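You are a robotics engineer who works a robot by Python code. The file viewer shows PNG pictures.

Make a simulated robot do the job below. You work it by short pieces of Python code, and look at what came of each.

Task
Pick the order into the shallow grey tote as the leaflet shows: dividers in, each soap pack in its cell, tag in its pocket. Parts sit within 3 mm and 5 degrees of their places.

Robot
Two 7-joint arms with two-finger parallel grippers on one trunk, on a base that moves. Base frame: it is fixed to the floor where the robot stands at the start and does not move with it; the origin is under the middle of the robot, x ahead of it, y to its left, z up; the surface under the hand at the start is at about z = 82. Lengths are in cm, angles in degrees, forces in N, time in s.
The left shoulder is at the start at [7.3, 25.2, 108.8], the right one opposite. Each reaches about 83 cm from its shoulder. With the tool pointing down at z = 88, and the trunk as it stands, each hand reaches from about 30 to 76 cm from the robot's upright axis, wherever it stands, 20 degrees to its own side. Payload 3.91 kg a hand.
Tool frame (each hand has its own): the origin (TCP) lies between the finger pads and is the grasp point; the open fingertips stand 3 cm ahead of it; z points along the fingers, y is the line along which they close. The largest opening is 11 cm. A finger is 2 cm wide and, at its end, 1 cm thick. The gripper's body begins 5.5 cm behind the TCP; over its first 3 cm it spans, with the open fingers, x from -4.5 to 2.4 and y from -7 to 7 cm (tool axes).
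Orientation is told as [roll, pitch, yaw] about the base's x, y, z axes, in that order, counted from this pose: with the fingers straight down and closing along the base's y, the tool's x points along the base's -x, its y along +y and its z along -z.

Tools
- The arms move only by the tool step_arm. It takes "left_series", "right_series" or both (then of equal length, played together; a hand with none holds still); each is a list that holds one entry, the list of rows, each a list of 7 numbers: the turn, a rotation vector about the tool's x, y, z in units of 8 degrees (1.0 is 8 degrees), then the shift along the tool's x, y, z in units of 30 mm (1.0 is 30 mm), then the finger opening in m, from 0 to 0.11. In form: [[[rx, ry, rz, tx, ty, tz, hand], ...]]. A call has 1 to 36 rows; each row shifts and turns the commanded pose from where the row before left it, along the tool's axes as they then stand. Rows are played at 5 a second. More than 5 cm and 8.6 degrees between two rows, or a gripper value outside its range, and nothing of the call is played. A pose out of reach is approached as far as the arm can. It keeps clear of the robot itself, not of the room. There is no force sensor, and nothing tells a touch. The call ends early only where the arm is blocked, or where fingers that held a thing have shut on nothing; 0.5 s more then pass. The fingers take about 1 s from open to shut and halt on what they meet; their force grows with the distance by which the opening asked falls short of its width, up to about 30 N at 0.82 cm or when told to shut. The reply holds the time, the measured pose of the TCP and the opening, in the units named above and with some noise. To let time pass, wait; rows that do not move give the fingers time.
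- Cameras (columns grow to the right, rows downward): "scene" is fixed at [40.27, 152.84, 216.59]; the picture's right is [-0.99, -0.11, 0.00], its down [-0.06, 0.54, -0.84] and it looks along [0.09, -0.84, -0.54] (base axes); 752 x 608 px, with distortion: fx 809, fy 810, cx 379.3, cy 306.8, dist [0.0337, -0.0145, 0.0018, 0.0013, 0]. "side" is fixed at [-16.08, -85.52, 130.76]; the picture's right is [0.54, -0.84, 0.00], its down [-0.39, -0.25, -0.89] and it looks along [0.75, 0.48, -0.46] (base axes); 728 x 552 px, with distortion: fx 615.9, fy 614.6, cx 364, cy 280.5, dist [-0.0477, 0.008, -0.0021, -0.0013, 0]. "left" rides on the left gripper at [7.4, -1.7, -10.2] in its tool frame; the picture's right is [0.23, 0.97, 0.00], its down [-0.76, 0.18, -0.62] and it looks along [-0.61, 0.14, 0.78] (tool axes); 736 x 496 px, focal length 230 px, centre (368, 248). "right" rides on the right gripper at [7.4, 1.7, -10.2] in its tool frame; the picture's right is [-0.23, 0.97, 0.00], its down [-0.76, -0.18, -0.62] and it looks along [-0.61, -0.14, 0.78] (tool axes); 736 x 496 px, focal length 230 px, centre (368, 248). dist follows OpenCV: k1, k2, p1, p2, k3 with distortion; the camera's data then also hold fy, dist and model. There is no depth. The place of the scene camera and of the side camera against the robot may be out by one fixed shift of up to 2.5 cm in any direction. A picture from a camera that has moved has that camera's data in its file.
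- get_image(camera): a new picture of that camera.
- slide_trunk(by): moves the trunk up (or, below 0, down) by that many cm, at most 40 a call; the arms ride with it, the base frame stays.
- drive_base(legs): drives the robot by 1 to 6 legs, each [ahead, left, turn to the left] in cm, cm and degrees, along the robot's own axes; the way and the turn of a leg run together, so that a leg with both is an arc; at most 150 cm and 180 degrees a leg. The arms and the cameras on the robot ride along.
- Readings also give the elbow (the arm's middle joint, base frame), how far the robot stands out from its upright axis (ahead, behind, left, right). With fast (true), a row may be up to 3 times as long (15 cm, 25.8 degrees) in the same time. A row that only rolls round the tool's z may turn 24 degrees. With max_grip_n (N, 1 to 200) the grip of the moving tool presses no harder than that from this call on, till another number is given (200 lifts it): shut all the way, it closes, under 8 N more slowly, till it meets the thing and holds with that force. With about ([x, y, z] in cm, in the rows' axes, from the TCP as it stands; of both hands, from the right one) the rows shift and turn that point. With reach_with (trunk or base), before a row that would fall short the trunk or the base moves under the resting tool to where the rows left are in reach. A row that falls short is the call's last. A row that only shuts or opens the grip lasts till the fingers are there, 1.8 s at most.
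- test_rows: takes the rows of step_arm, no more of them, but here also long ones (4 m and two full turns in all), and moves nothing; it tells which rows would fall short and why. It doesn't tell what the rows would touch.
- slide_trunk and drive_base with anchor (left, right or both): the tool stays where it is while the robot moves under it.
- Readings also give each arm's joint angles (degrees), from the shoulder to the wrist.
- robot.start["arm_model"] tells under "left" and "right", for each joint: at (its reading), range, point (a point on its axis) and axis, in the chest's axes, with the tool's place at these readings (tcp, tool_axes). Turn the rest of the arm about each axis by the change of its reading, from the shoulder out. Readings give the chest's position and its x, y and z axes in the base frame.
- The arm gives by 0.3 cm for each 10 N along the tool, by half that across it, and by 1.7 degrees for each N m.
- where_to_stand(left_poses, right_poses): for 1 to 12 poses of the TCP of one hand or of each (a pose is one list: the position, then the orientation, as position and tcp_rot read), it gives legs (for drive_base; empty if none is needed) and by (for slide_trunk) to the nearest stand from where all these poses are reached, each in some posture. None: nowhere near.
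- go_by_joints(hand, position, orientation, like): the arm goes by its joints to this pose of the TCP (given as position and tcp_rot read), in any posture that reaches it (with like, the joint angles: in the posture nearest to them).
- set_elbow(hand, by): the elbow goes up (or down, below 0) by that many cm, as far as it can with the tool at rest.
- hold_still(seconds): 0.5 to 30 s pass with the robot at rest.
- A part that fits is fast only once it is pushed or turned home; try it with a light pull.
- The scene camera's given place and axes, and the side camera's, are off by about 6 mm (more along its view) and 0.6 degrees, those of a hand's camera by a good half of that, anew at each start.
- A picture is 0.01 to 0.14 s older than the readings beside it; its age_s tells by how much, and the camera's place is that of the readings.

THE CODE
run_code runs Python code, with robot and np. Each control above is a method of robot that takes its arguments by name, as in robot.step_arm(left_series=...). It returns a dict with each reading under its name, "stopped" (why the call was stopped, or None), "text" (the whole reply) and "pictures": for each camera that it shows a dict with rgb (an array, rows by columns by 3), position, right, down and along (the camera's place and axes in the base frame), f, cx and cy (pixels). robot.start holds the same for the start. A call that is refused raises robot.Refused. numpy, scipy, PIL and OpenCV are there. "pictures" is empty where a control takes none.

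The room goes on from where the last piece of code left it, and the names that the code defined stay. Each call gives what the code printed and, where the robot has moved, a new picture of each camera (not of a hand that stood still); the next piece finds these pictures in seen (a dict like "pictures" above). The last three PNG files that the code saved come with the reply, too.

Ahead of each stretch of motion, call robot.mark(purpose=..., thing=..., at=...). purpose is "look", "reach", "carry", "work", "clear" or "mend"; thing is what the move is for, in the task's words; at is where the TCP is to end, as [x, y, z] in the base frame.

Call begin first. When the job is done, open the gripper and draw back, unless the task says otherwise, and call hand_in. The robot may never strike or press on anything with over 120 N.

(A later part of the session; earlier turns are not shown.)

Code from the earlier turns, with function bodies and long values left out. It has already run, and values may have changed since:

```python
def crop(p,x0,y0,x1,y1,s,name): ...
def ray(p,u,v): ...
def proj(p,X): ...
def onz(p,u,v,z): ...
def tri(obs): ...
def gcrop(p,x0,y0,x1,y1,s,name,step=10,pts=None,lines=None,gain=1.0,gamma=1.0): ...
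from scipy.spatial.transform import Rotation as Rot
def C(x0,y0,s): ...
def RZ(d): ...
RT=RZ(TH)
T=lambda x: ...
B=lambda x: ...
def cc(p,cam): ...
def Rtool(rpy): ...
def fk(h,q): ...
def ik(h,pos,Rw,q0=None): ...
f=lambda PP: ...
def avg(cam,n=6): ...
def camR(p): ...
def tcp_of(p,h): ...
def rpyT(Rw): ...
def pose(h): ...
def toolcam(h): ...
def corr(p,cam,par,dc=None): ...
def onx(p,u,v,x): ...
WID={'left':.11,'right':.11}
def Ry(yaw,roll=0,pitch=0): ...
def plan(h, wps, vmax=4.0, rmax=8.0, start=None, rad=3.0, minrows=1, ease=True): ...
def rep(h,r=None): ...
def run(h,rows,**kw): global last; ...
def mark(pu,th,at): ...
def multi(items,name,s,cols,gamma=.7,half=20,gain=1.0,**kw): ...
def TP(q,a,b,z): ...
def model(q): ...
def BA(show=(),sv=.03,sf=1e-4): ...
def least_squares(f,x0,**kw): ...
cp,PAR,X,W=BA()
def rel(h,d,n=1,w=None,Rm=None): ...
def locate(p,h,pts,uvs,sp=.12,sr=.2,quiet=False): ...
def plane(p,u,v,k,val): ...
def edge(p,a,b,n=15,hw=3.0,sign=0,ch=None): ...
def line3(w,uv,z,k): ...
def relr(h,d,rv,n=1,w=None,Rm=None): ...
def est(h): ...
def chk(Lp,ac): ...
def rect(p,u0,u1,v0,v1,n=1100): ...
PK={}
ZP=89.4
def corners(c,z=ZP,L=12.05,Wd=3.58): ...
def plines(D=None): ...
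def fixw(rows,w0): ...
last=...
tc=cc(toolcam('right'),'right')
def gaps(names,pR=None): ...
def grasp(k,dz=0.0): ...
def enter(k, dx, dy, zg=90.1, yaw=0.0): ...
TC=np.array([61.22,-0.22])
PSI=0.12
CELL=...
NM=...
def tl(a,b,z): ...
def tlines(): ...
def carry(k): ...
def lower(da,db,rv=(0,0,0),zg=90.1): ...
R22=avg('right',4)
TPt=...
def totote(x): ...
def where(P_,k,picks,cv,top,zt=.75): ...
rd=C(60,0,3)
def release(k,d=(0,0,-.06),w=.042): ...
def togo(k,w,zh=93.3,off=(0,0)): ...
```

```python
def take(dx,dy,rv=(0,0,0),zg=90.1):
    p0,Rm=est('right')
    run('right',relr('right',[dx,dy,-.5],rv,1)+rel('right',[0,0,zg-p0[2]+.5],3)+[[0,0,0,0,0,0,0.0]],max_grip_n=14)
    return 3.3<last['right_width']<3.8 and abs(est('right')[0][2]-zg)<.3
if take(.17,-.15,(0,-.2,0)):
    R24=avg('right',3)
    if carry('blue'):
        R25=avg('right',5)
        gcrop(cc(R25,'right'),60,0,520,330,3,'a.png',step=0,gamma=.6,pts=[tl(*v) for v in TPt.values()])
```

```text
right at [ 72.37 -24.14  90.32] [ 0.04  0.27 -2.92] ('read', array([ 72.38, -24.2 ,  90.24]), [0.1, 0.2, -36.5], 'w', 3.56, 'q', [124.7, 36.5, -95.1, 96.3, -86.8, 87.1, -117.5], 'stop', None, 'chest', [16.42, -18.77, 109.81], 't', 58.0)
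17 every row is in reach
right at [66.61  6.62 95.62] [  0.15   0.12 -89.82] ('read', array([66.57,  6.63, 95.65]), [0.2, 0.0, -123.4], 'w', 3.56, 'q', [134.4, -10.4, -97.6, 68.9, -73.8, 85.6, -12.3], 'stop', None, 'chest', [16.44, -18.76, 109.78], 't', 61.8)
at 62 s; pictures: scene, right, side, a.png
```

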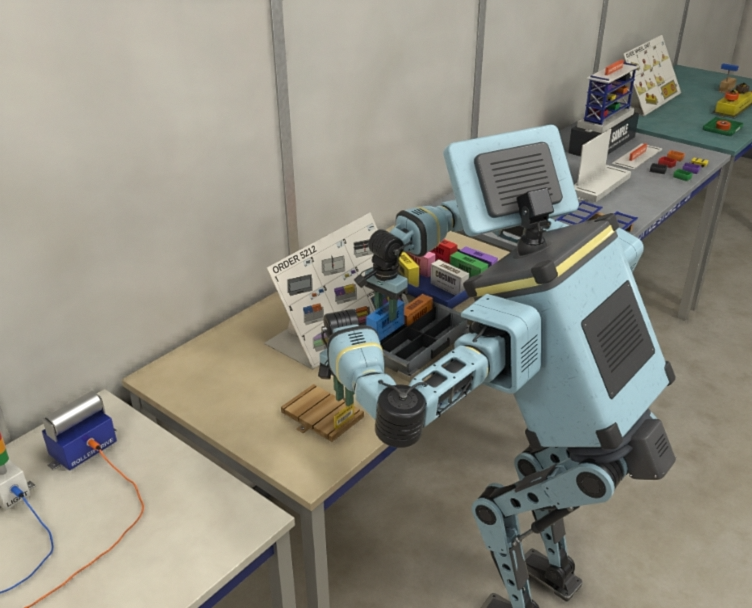

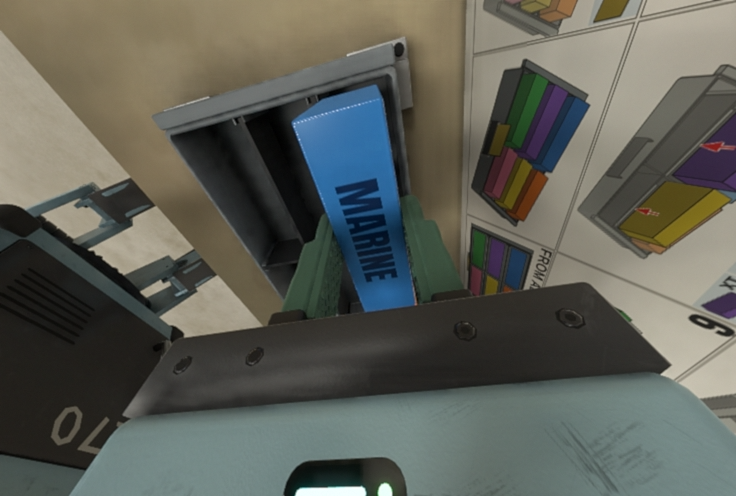

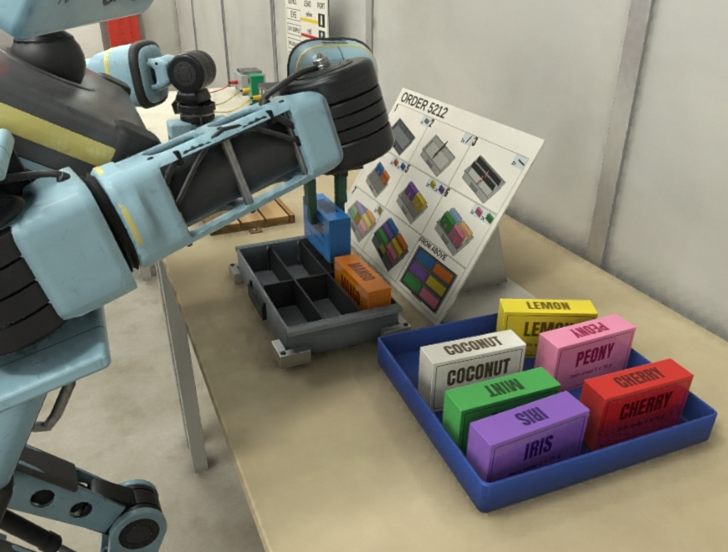

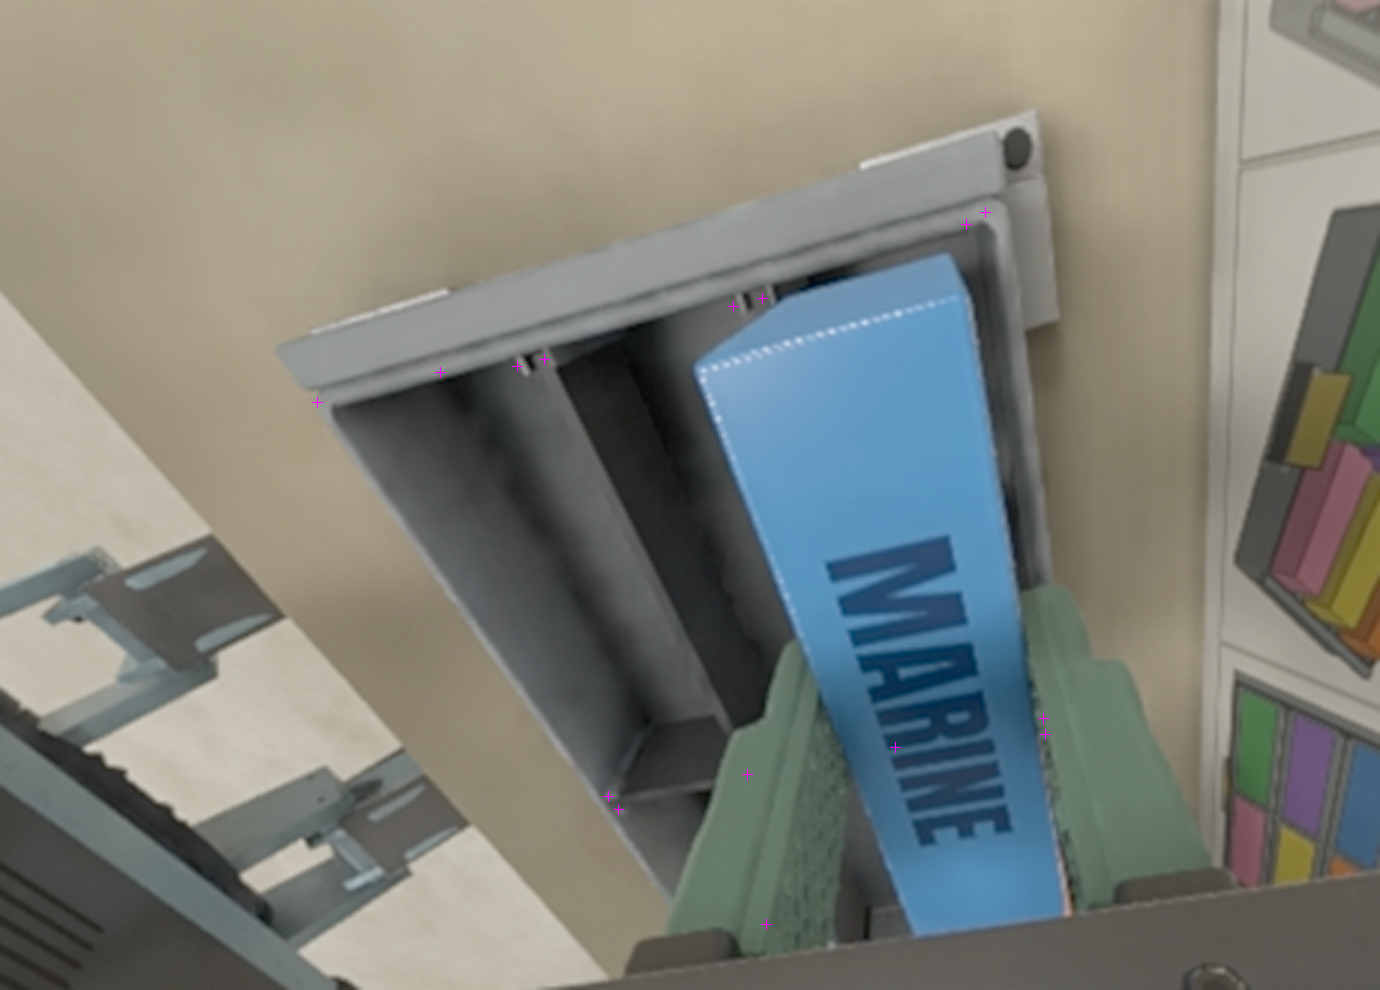

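```python
for k in CELL: CELL[k]=(CELL[k][0],np.sign(CELL[k][1])*6.66)
def where(P_,k,picks,cv,top,zt=.75):
    w,p,Rm=locate(P_,'right',[tl(*TPt[n]) for n in picks],[cv(*uv) for uv in picks.values()],sp=.15,sr=.12)
    q=np.array([onz(tc,*cv(*uv),zt) for uv in top]); e=q.mean(0); print('in hand',q)
    cen=totote(p+Rm@np.array([e[0]+.04-6.02,0,zt+3.55])); need=np.array(CELL[k])-cen[:2]; print(k,'centre',cen,'needs',need,'bottom',round(cen[2]-3.55,2))
    return need,cen[2]-3.55
nd,zb=where(R25,'blue',{'Ln1':(524,366),'Ln2':(551,358),'Lf1':(742,302),'Lf2':(771,294),'rNL':(322,399),'rFL':(994,210),'N+':(613,793)},rd,[(694,371),(970,294)],.85)
if np.abs(nd).max()<.5:
    lower(nd[0],nd[1],zg=90.2)
    R26=avg('right',4)
    gcrop(cc(R26,'right'),60,0,520,330,3,'a.png',step=0,gamma=.6,pts=[tl(*v) for v in TPt.values()])
```

```text
located [66.43  6.62 95.63] [  0.14   0.07 -89.79] res [0.1, -0.7, -0.0, -0.5, -0.3, 0.5, -0.2, 0.4, 0.3, 0.1, 0.1, -0.2, -0.0, 0.5]
in hand [[ 6.09 -1.85  0.85]
 [ 6.12  1.79  0.85]]
blue centre [ 5.24  6.96 91.23] needs [ 0.08 -0.3 ] bottom 87.68
right at [66.83  6.25 90.06] [  0.37   0.12 -89.8 ] ('read', array([66.7 ,  6.34, 90.17]), [0.3, 0.0, -123.4], 'w', 3.56, 'q', [129.5, -10.1, -101.2, 70.3, -77.5, 81.1, -11.5], 'stop', None, 'chest', [16.42, -18.77, 109.79], 't', 63.3)
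at 63 s; pictures: scene, right, side, a.png
```

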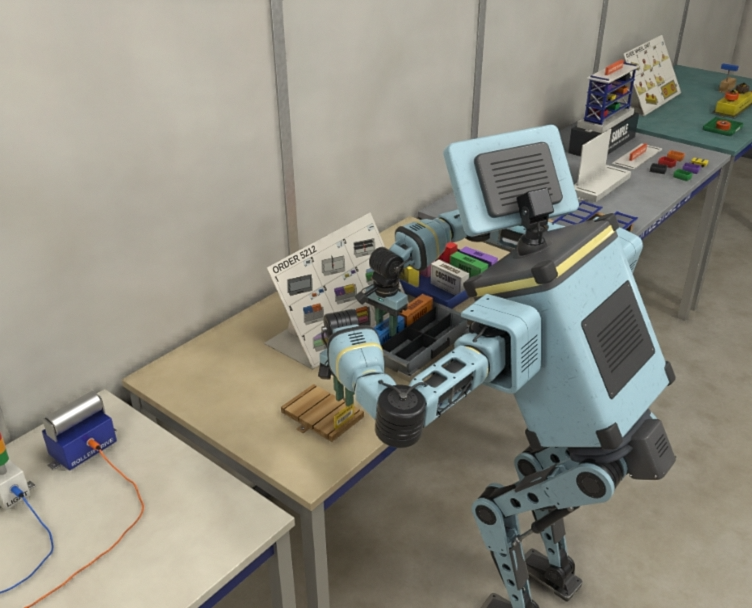

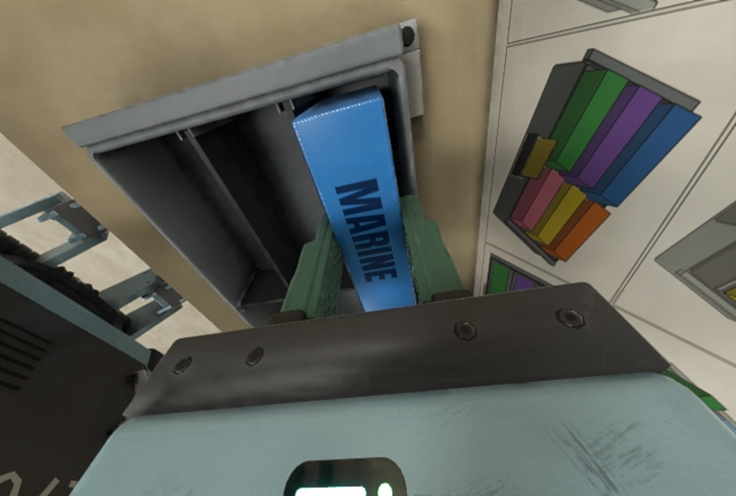

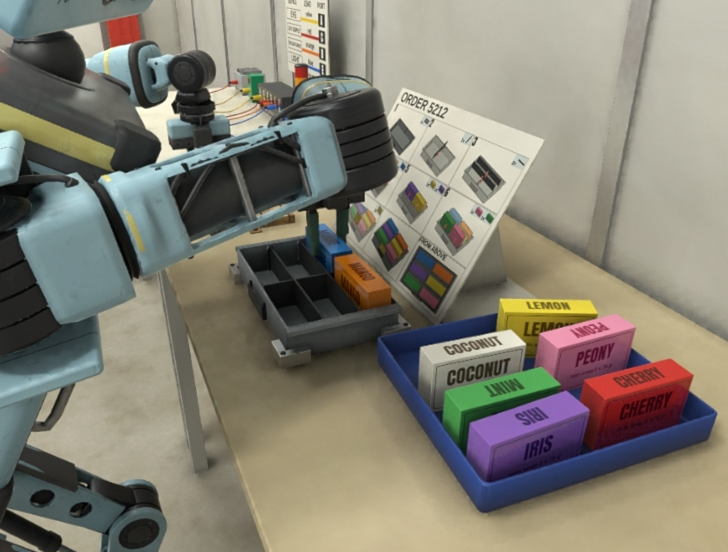

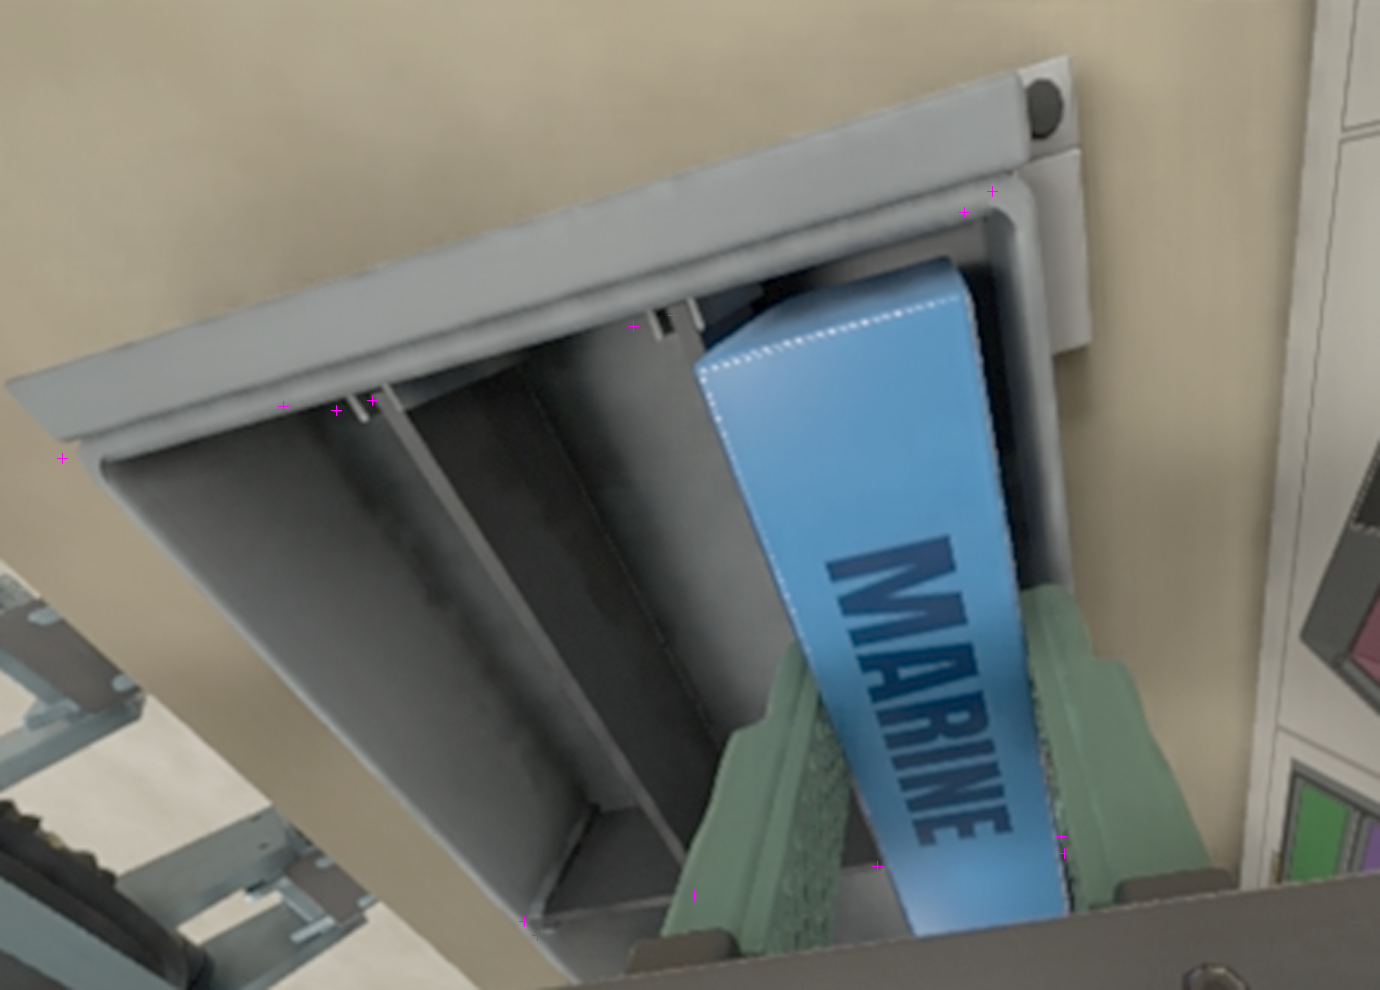

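```python
nd,zb=where(R26,'blue',{'Ln1':(357,407),'Ln2':(393,397),'Lf1':(655,325),'Lf2':(696,314),'rNL':(92,455),'rFL':(1013,193),'N+':(533,916),'N-':(545,931)},rd,[(694,371),(970,294)],.75)
if np.abs(nd).max()<.15 and zb<82.45:
    release('blue',(nd[0]*.7,nd[1]*.7,-.03),.044)
    R27=togo('yellow',.048); gaps(['yellow','pink'])
```

```text
located [66.58  6.33 90.19] [  0.26   0.21 -89.63] res [0.7, -0.0, 0.5, 0.0, -0.3, 0.2, -0.4, 0.2, -1.8, -0.4, -0.2, -0.1, 0.5, 0.2, 0.9, -0.0]
in hand [[ 6.1  -1.82  0.75]
 [ 6.13  1.79  0.75]]
blue centre [ 5.39  6.69 85.89] needs [-0.07 -0.03] bottom 82.34
right at [66.74  6.26 90.24] [  0.26  -0.15 -90.14] ('read', array([66.52,  6.32, 90.12]), [0.1, -0.2, -123.7], 'w', 4.44, 'q', [129.6, -10.2, -101.2, 70.5, -77.4, 81.2, -11.0], 'stop', None, 'chest', [16.41, -18.75, 109.79], 't', 63.9)
16 every row is in reach
right at [ 85.58 -25.81  93.05] [  0.12   0.11 -25.25] ('read', array([ 85.54, -25.79,  93.03]), [0.0, 0.1, -58.8], 'w', 4.76, 'q', [126.7, 19.5, -96.8, 52.6, -82.5, 89.8, -121.9], 'stop', None, 'chest', [16.53, -18.89, 109.65], 't', 67.7)
yellow L [1.61, 1.61] R [-1.97, -1.97] xc 0.11
pink L [-5.2, -6.09] R [-9.12, -10.0] xc -3.48
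at 68 s; pictures: scene, right, side, a.png
```

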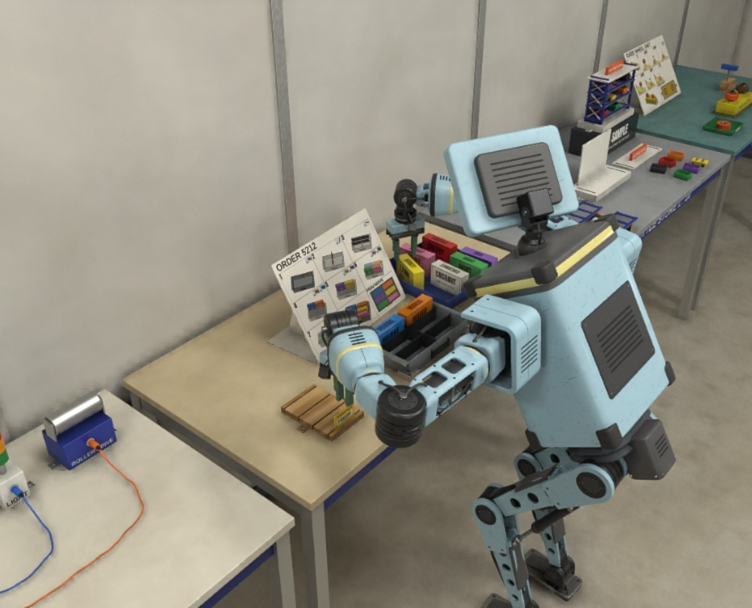

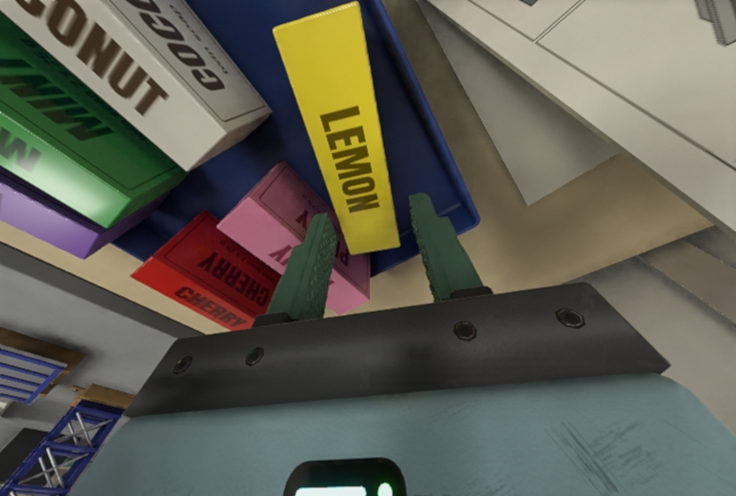

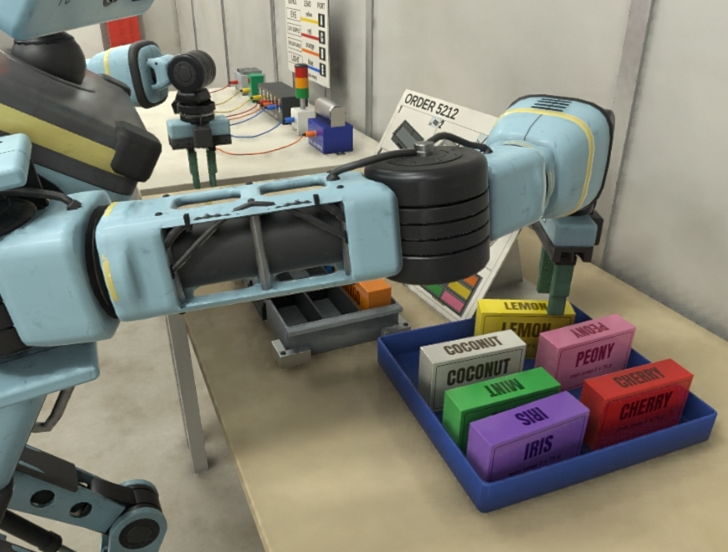

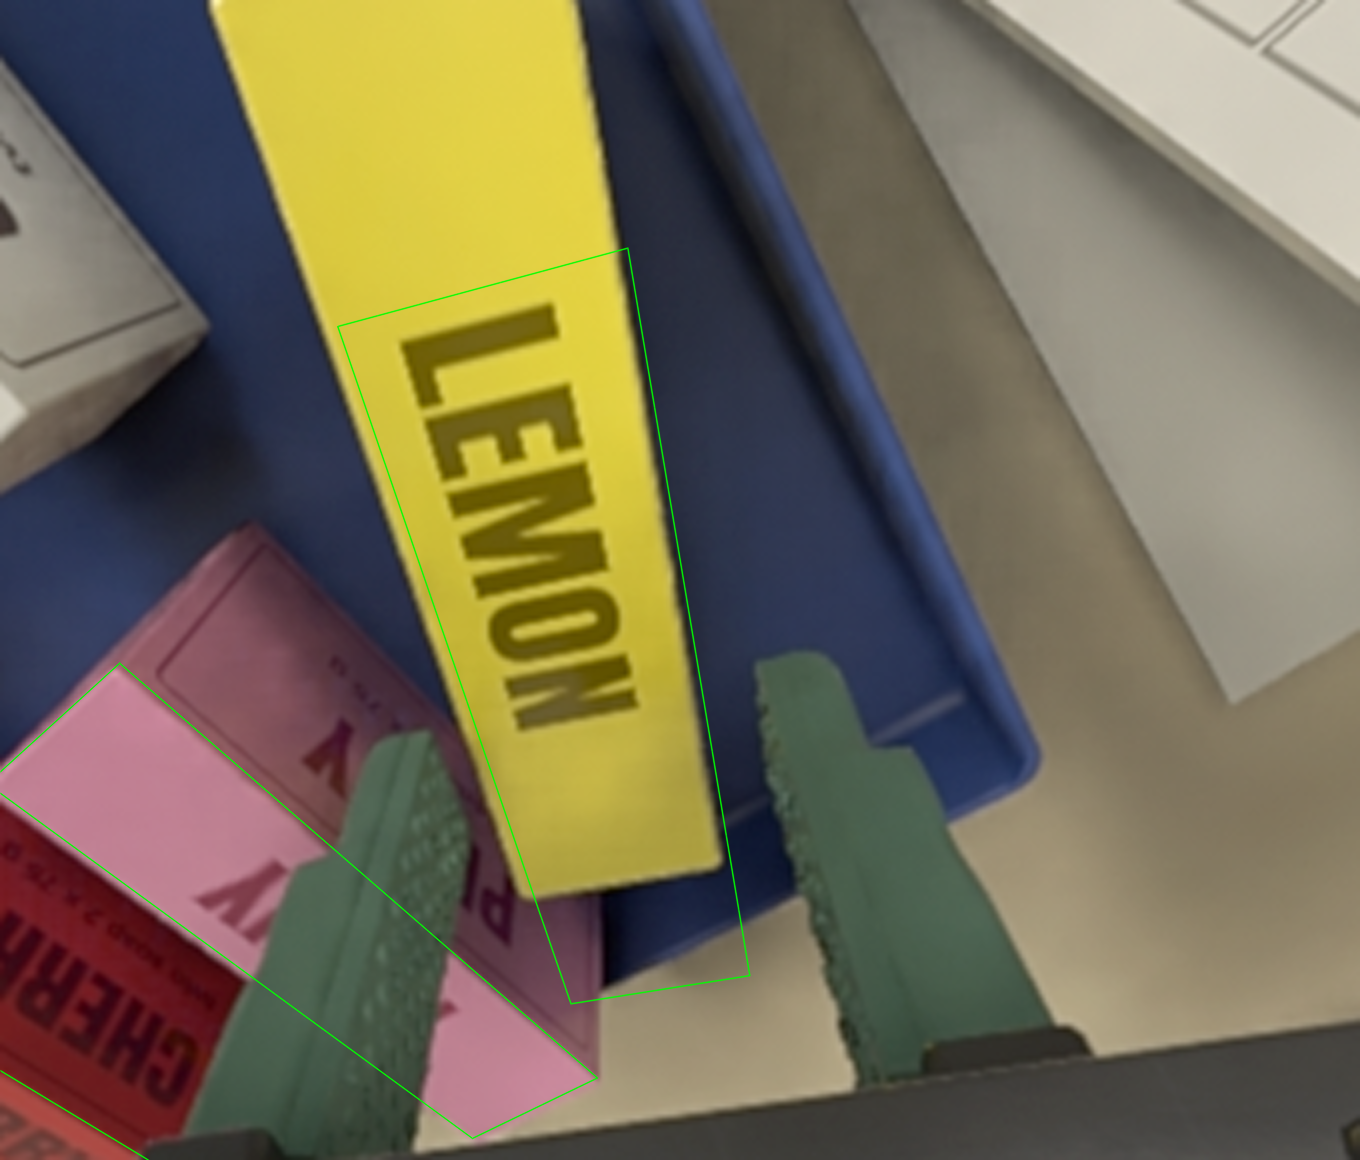

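```python
C27=avg('scene',5); S27=avg('side',5); L27=avg('left',3)
lf=[X[k] for k in ['lfTL','lfTR','lfBR','lfBL']]; ll=[(lf[i],lf[(i+1)%4]) for i in range(4)]
gcrop(cc(C27,'scene'),250,190,480,380,6,'a.png',step=0,lines=ll)
gcrop(cc(S27,'side'),330,70,640,380,4,'b.png',step=0,lines=ll)
gcrop(cc(L27,'left'),450,240,700,380,4,'c.png',step=10)
w=cc(R27,'right')
q=np.array([T(onz(w,*uv,ZP)) for uv in [(359,1),(400.3,245.7),(350.5,254.6),(272.5,28.5)]]); print(q,q.mean(0))
```

```text
[[ 77.99 -20.51  89.4 ]
 [ 88.99 -25.8   89.4 ]
 [ 87.44 -29.09  89.4 ]
 [ 76.42 -23.76  89.4 ]] [ 82.71 -24.79  89.4 ]
at 68 s; pictures: a.png, b.png, c.png
```

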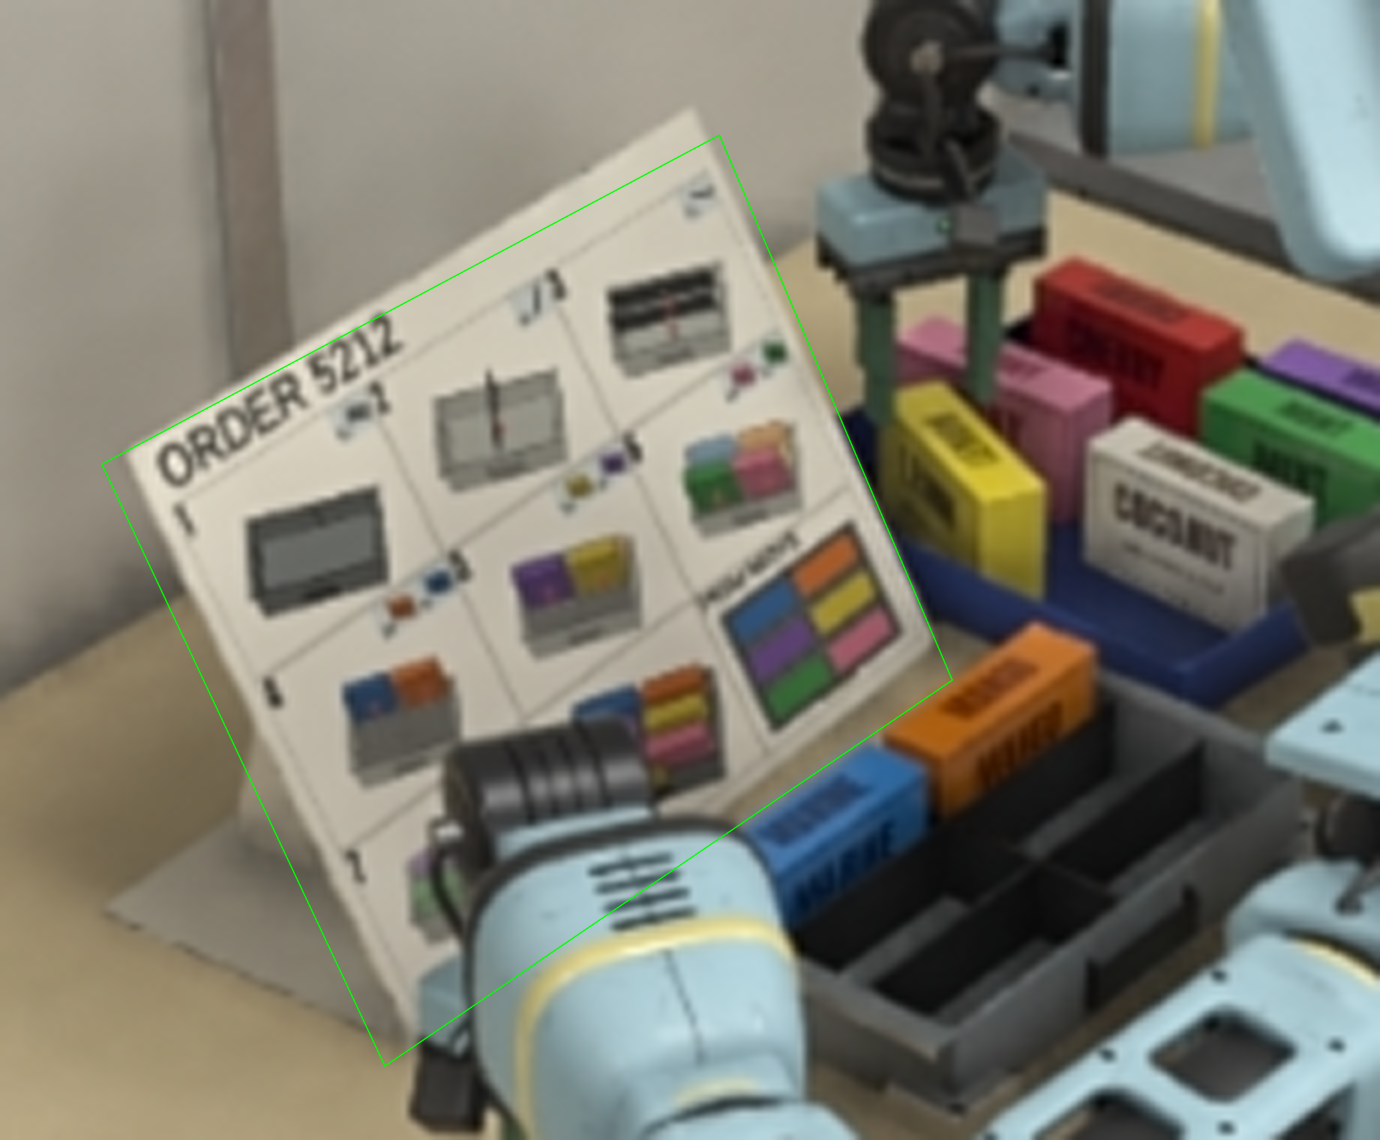

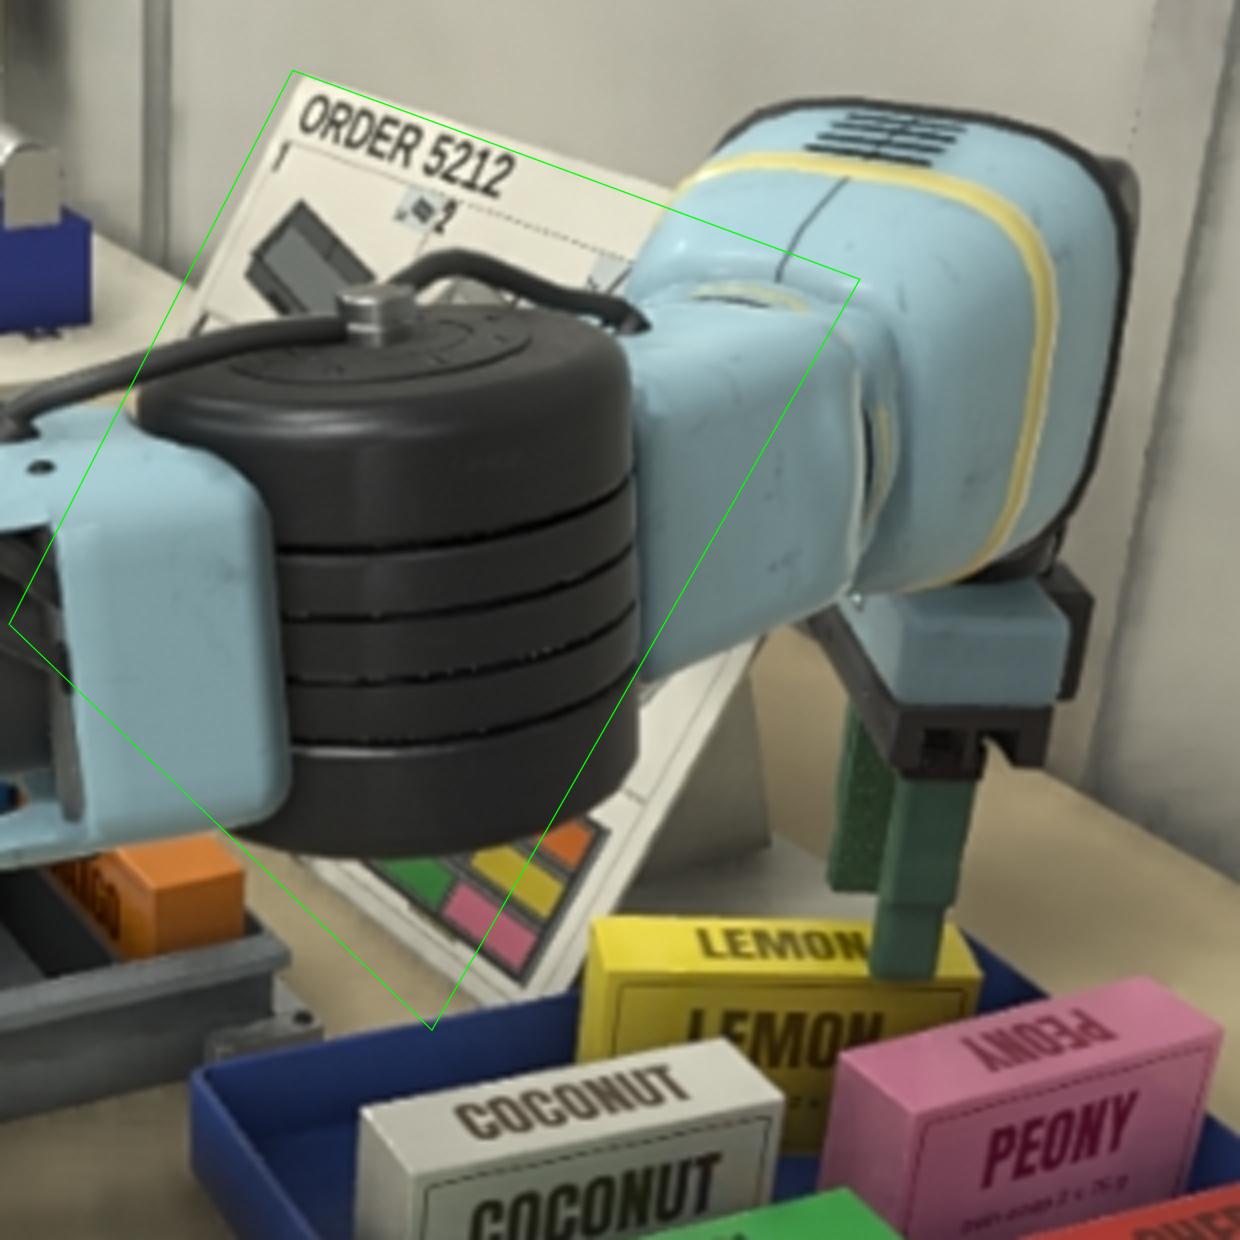

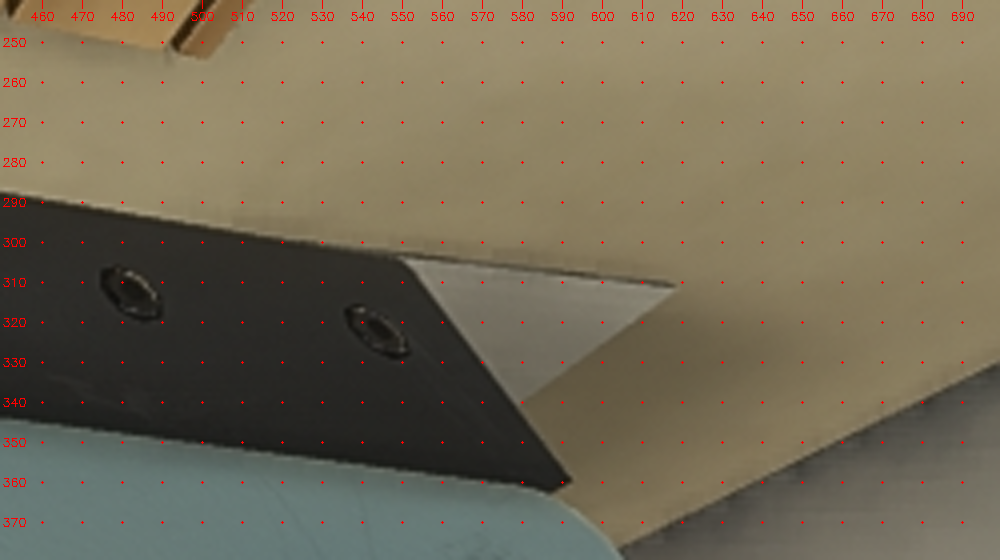

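```python
c5=C(250,190,6); s5=C(330,70,4); wc=cc(C27,'scene'); ws=cc(S27,'side')
new={'lfTL':tri([(wc,*c5(125,452)),(ws,*s5(303,73))])[0],'lfTR':onz(wc,*c5(695,106),X['lfTR'][2]),'lfBR':onz(wc,*c5(935,645),X['lfBR'][2])}
for k in new: print(k,T(X[k]),T(new[k]),np.linalg.norm(new[k]-X[k]).round(2))
d0=T(X['lfTL']-X['lfTR']); d1=T(new['lfTL']-new['lfTR']); ang=np.degrees(np.arctan2(d1[1],d1[0])-np.arctan2(d0[1],d0[0])); print(ang)
m0=T(X['lfTL']+X['lfTR'])/2; m1=T(new['lfTL']+new['lfTR'])/2
for pt in ([75.2,6,82],[83,6,90],[85,6,82],[94,-15,82]): 
    q=RZ(ang)@(np.array(pt)-m0)+m1; print(pt,q,np.linalg.norm((q-pt)[:2]))
print(T(onz(w,528,205,82.3)))
```

```text
lfTL [ 90.28  27.18 108.36] [ 90.17  25.86 108.42] 1.32
lfTR [ 90.44 -14.81 108.32] [ 93.45 -16.5  108.32] 3.45
lfBR [ 75.43 -15.03  82.39] [ 78.12 -17.07  82.39] 3.38
4.202084677616796
[75.2, 6, 82] [76.7   3.38 82.03] 3.017811242795964
[83, 6, 90] [84.48  3.95 90.03] 2.5258988871260186
[85, 6, 82] [86.48  4.1  82.03] 2.4054742552496315
[94, -15, 82] [ 96.99 -16.18  82.03] 3.2169087105431124
[ 97.52 -15.82  82.3 ]
at 68 s; pictures: none, as the robot has not moved
```

```python
LFq=np.array([RZ(ang)@(T(X[k])-m0)+m1 for k in ['lfTL','lfTR','lfBL']])
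def lfdist(Q):
    e1=LFq[1]-LFq[0]; e2=LFq[2]-LFq[0]; d=Q-LFq[0]
    u=np.clip(d@e1/(e1@e1),0,1); v=np.clip(d@e2/(e2@e2),0,1)
    return np.linalg.norm(d-u[:,None]*e1-v[:,None]*e2,axis=1).min()
def box(x,y,z,n=5): return np.array(np.meshgrid(np.linspace(*x,n),np.linspace(*y,n),np.linspace(*z,n))).reshape(3,-1).T
HAND=np.vstack([box((-4.5,2.4),(-7,7),(-12,-5.5)),box((-1,1),(-3.8,3.8),(-5.5,3)),box((-7.5,10),(-4,4),(-16,-8)),box((-5,5),(-5,5),(-25,-12))])
PACK=box((-6.1,6.1),(-1.8,1.8),(.7,7.9))
def clear(rows,st,load=False):
    p,Rm=st; p=p.copy(); pts=np.vstack([HAND,PACK]) if load else HAND; out=[]
    for r in rows:
        p=p+Rm@np.array(r[3:6])*3; Rm=Rm@Rot.from_rotvec(np.radians(np.array(r[:3])*8)).as_matrix(); out.append(lfdist(pts@Rm.T+p))
    return round(min(out),2)
PK['yellow']=np.array([82.71,-24.79,-25.7]); c=PK['yellow']
p,Rm=pose('right'); d=np.r_[c[:2]-p[:2],0]
rows=relr('right',d*.6+[0,0,-.1],[0,0,-.4],1)+rel('right',d*.4+[0,0,-.2],1)+rel('right',[0,0,90.15-p[2]+.3],3)
cl=clear(rows,(p,Rm)); print(cl)
if cl>1:
    mark('reach',NM['yellow'],[c[0],c[1],90.1])
    run('right',rows+[[0,0,0,0,0,0,0.0]],max_grip_n=14)
    R28=avg('right',3)
```

```text
1.5
right at [ 82.71 -24.82  90.28] [  0.05   0.1  -25.73] ('read', array([ 82.61, -24.88,  90.24]), [0.1, 0.1, -59.4], 'w', 3.6, 'q', [125.8, 23.9, -99.0, 65.1, -82.8, 85.8, -113.6], 'stop', None, 'chest', [16.53, -18.89, 109.68], 't', 70.0)
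at 70 s; pictures: scene, right, side
```

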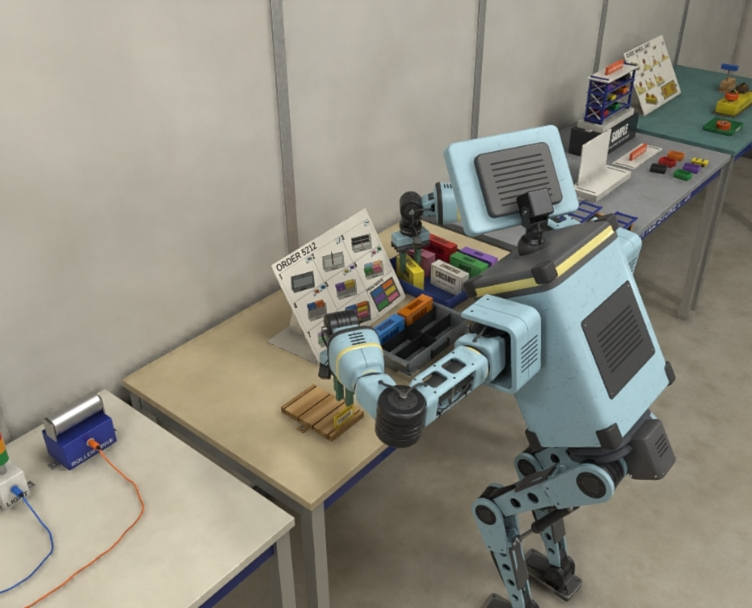

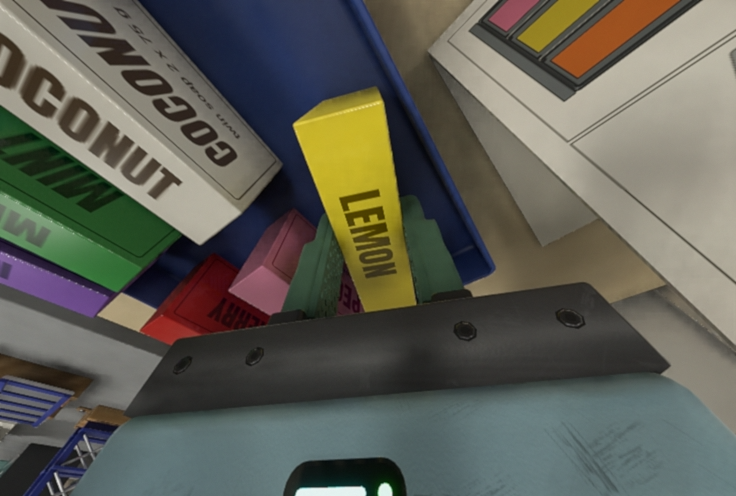

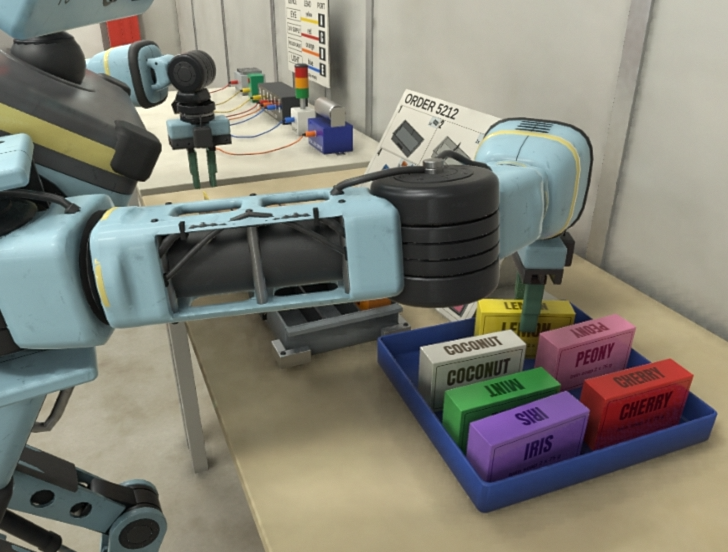

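```python
def carry(k):
    p,Rm=est('right'); t=TC+CELL[k]; y0=rpyT(RT@Rm)[2]
    mark('carry',NM[k],[*t,90.1])
    wp=[([p[0],p[1],100.5],Ry(y0),0)]
    if p[0]>80: wp+=[([70,-21.5,101],Ry(y0+(-90-y0)*.5),0)]
    wp+=[([t[0],t[1]-.1,100.6],Ry(-90+PSI),0),([t[0],t[1]-.05,95.7],Ry(-90+PSI),0)]
    rows=plan('right',wp,rad=1.8,start=(p,Rm)); tt=robot.test_rows(right_series=[rows]); cl=clear(rows,(p,Rm),True); print(len(rows),tt['text'],'leaflet',cl)
    if 'every row' in tt['text'] and cl>1.2:
        run('right',rows); PK.pop(k); P_=avg('right',5)
        gcrop(cc(P_,'right'),120,0,580,330,3,'a.png',step=0,gamma=.6,pts=[tl(*v) for v in TPt.values()]); return P_
re_=C(120,0,3)
R29=carry('yellow')
```

```text
14 every row is in reach leaflet 2.17
right at [61.16 -6.93 95.66] [ -0.06  -0.08 -89.81] ('read', array([61.08, -6.95, 95.81]), [-0.2, -0.2, -123.4], 'w', 3.6, 'q', [139.7, 14.5, -100.3, 105.5, -73.2, 80.4, -2.3], 'stop', None, 'chest', [16.39, -18.92, 109.99], 't', 73.3)
at 73 s; pictures: scene, right, side, a.png
```

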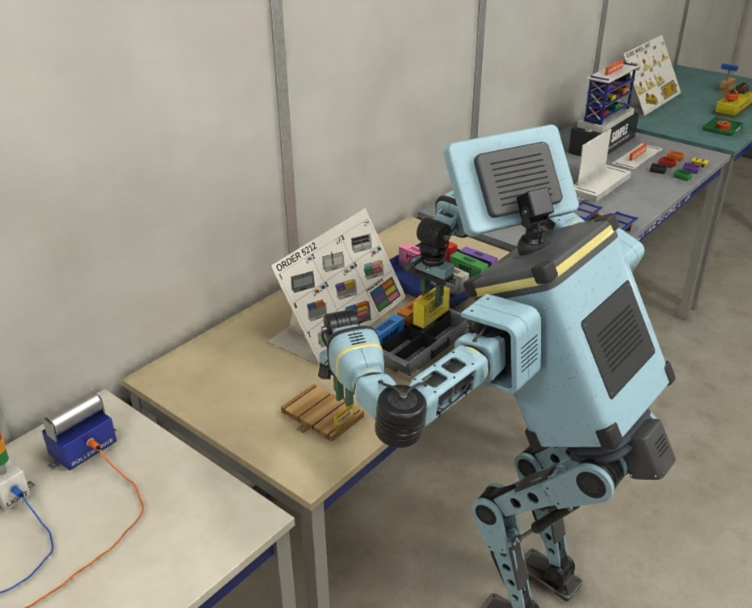

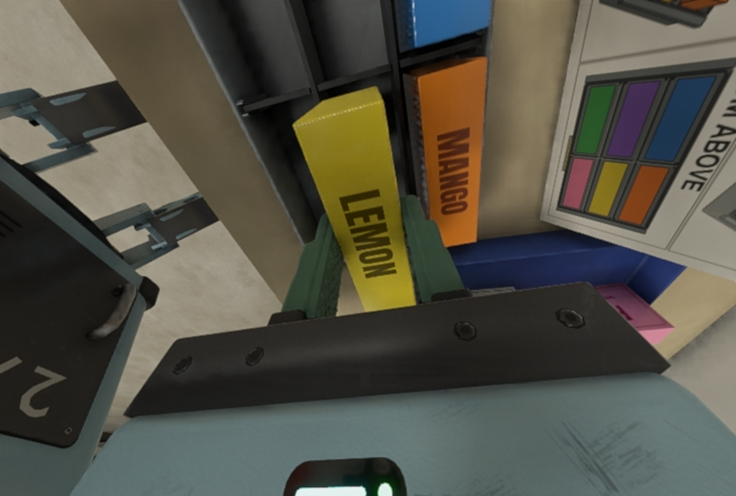

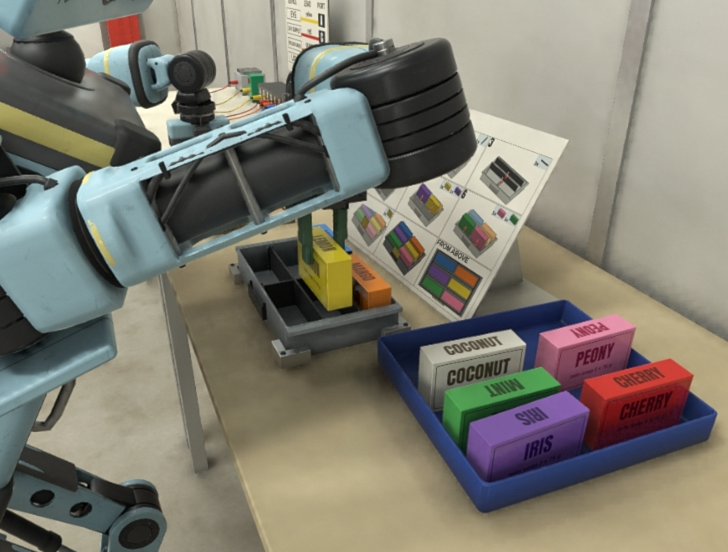

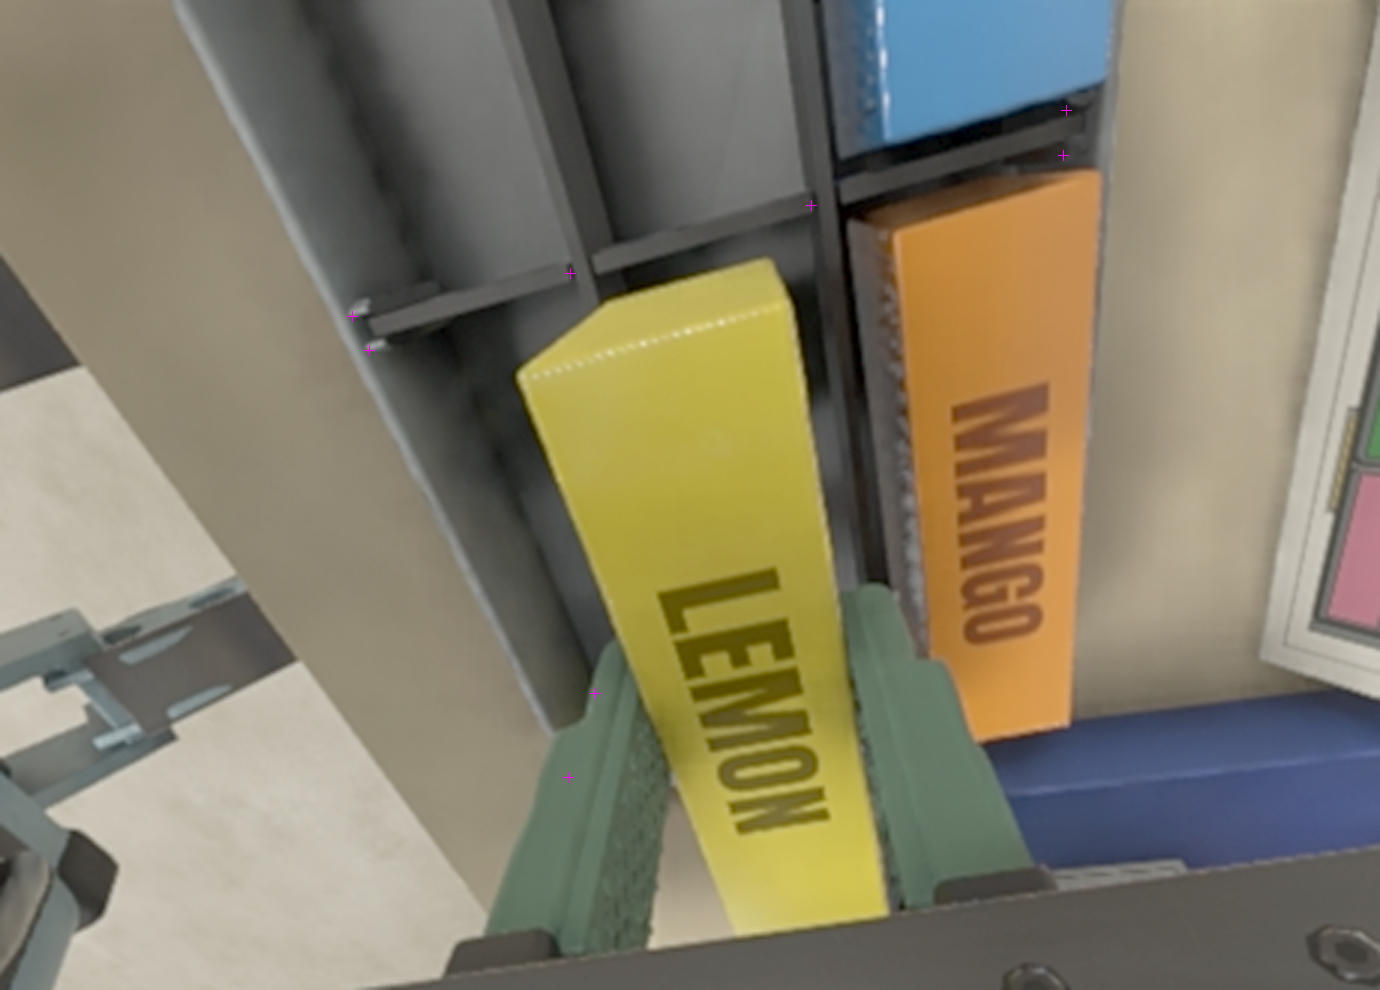

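```python
pk={'N+':(358,308),'N-':(376,346),'xN':(583,268),'xF':(825,198)}
nd,zb=where(R29,'yellow',pk,re_,[(515,376),(792,301)],.8)
w,_,_=locate(R29,'right',[tl(*TPt[n]) for n in pk],[re_(*uv) for uv in pk.values()],sp=.15,sr=.12,quiet=True)
q=np.array([totote(T(onz(w,*re_(*uv),ZP))) for uv in [(891,233),(1102,170),(1070,726),(885,145),(1106,79)]]); print(q)
if np.abs(nd).max()<.5 and q[0,0]>3.3:
    lower(nd[0],nd[1],zg=90.2)
    R30=avg('right',4)
    gcrop(cc(R30,'right'),120,0,580,330,3,'a.png',step=0,gamma=.6,pts=[tl(*v) for v in TPt.values()])
```

```text
located [60.87 -6.98 95.51] [ -0.08  -0.08 -89.74] res [0.4, 0.9, 0.0, -0.4, -0.8, -0.2, 0.1, -0.0]
in hand [[ 6.04 -1.85  0.8 ]
 [ 6.05  1.8   0.8 ]]
yellow centre [-0.37 -6.7  91.16] needs [0.37 0.04] bottom 87.61
[[  3.49  -0.68  89.4 ]
 [  7.06  -0.6   89.4 ]
 [  7.3  -12.77  89.4 ]
 [  3.5    0.53  89.4 ]
 [  7.02   0.55  89.4 ]]
right at [61.6  -7.01 90.2 ] [  0.06  -0.09 -89.81] ('read', array([61.57, -7.03, 90.12]), [-0.2, -0.2, -123.4], 'w', 3.6, 'q', [134.5, 13.6, -104.2, 105.4, -79.4, 76.4, -1.4], 'stop', None, 'chest', [16.38, -18.94, 109.99], 't', 74.8)
at 75 s; pictures: scene, right, side, a.png
```

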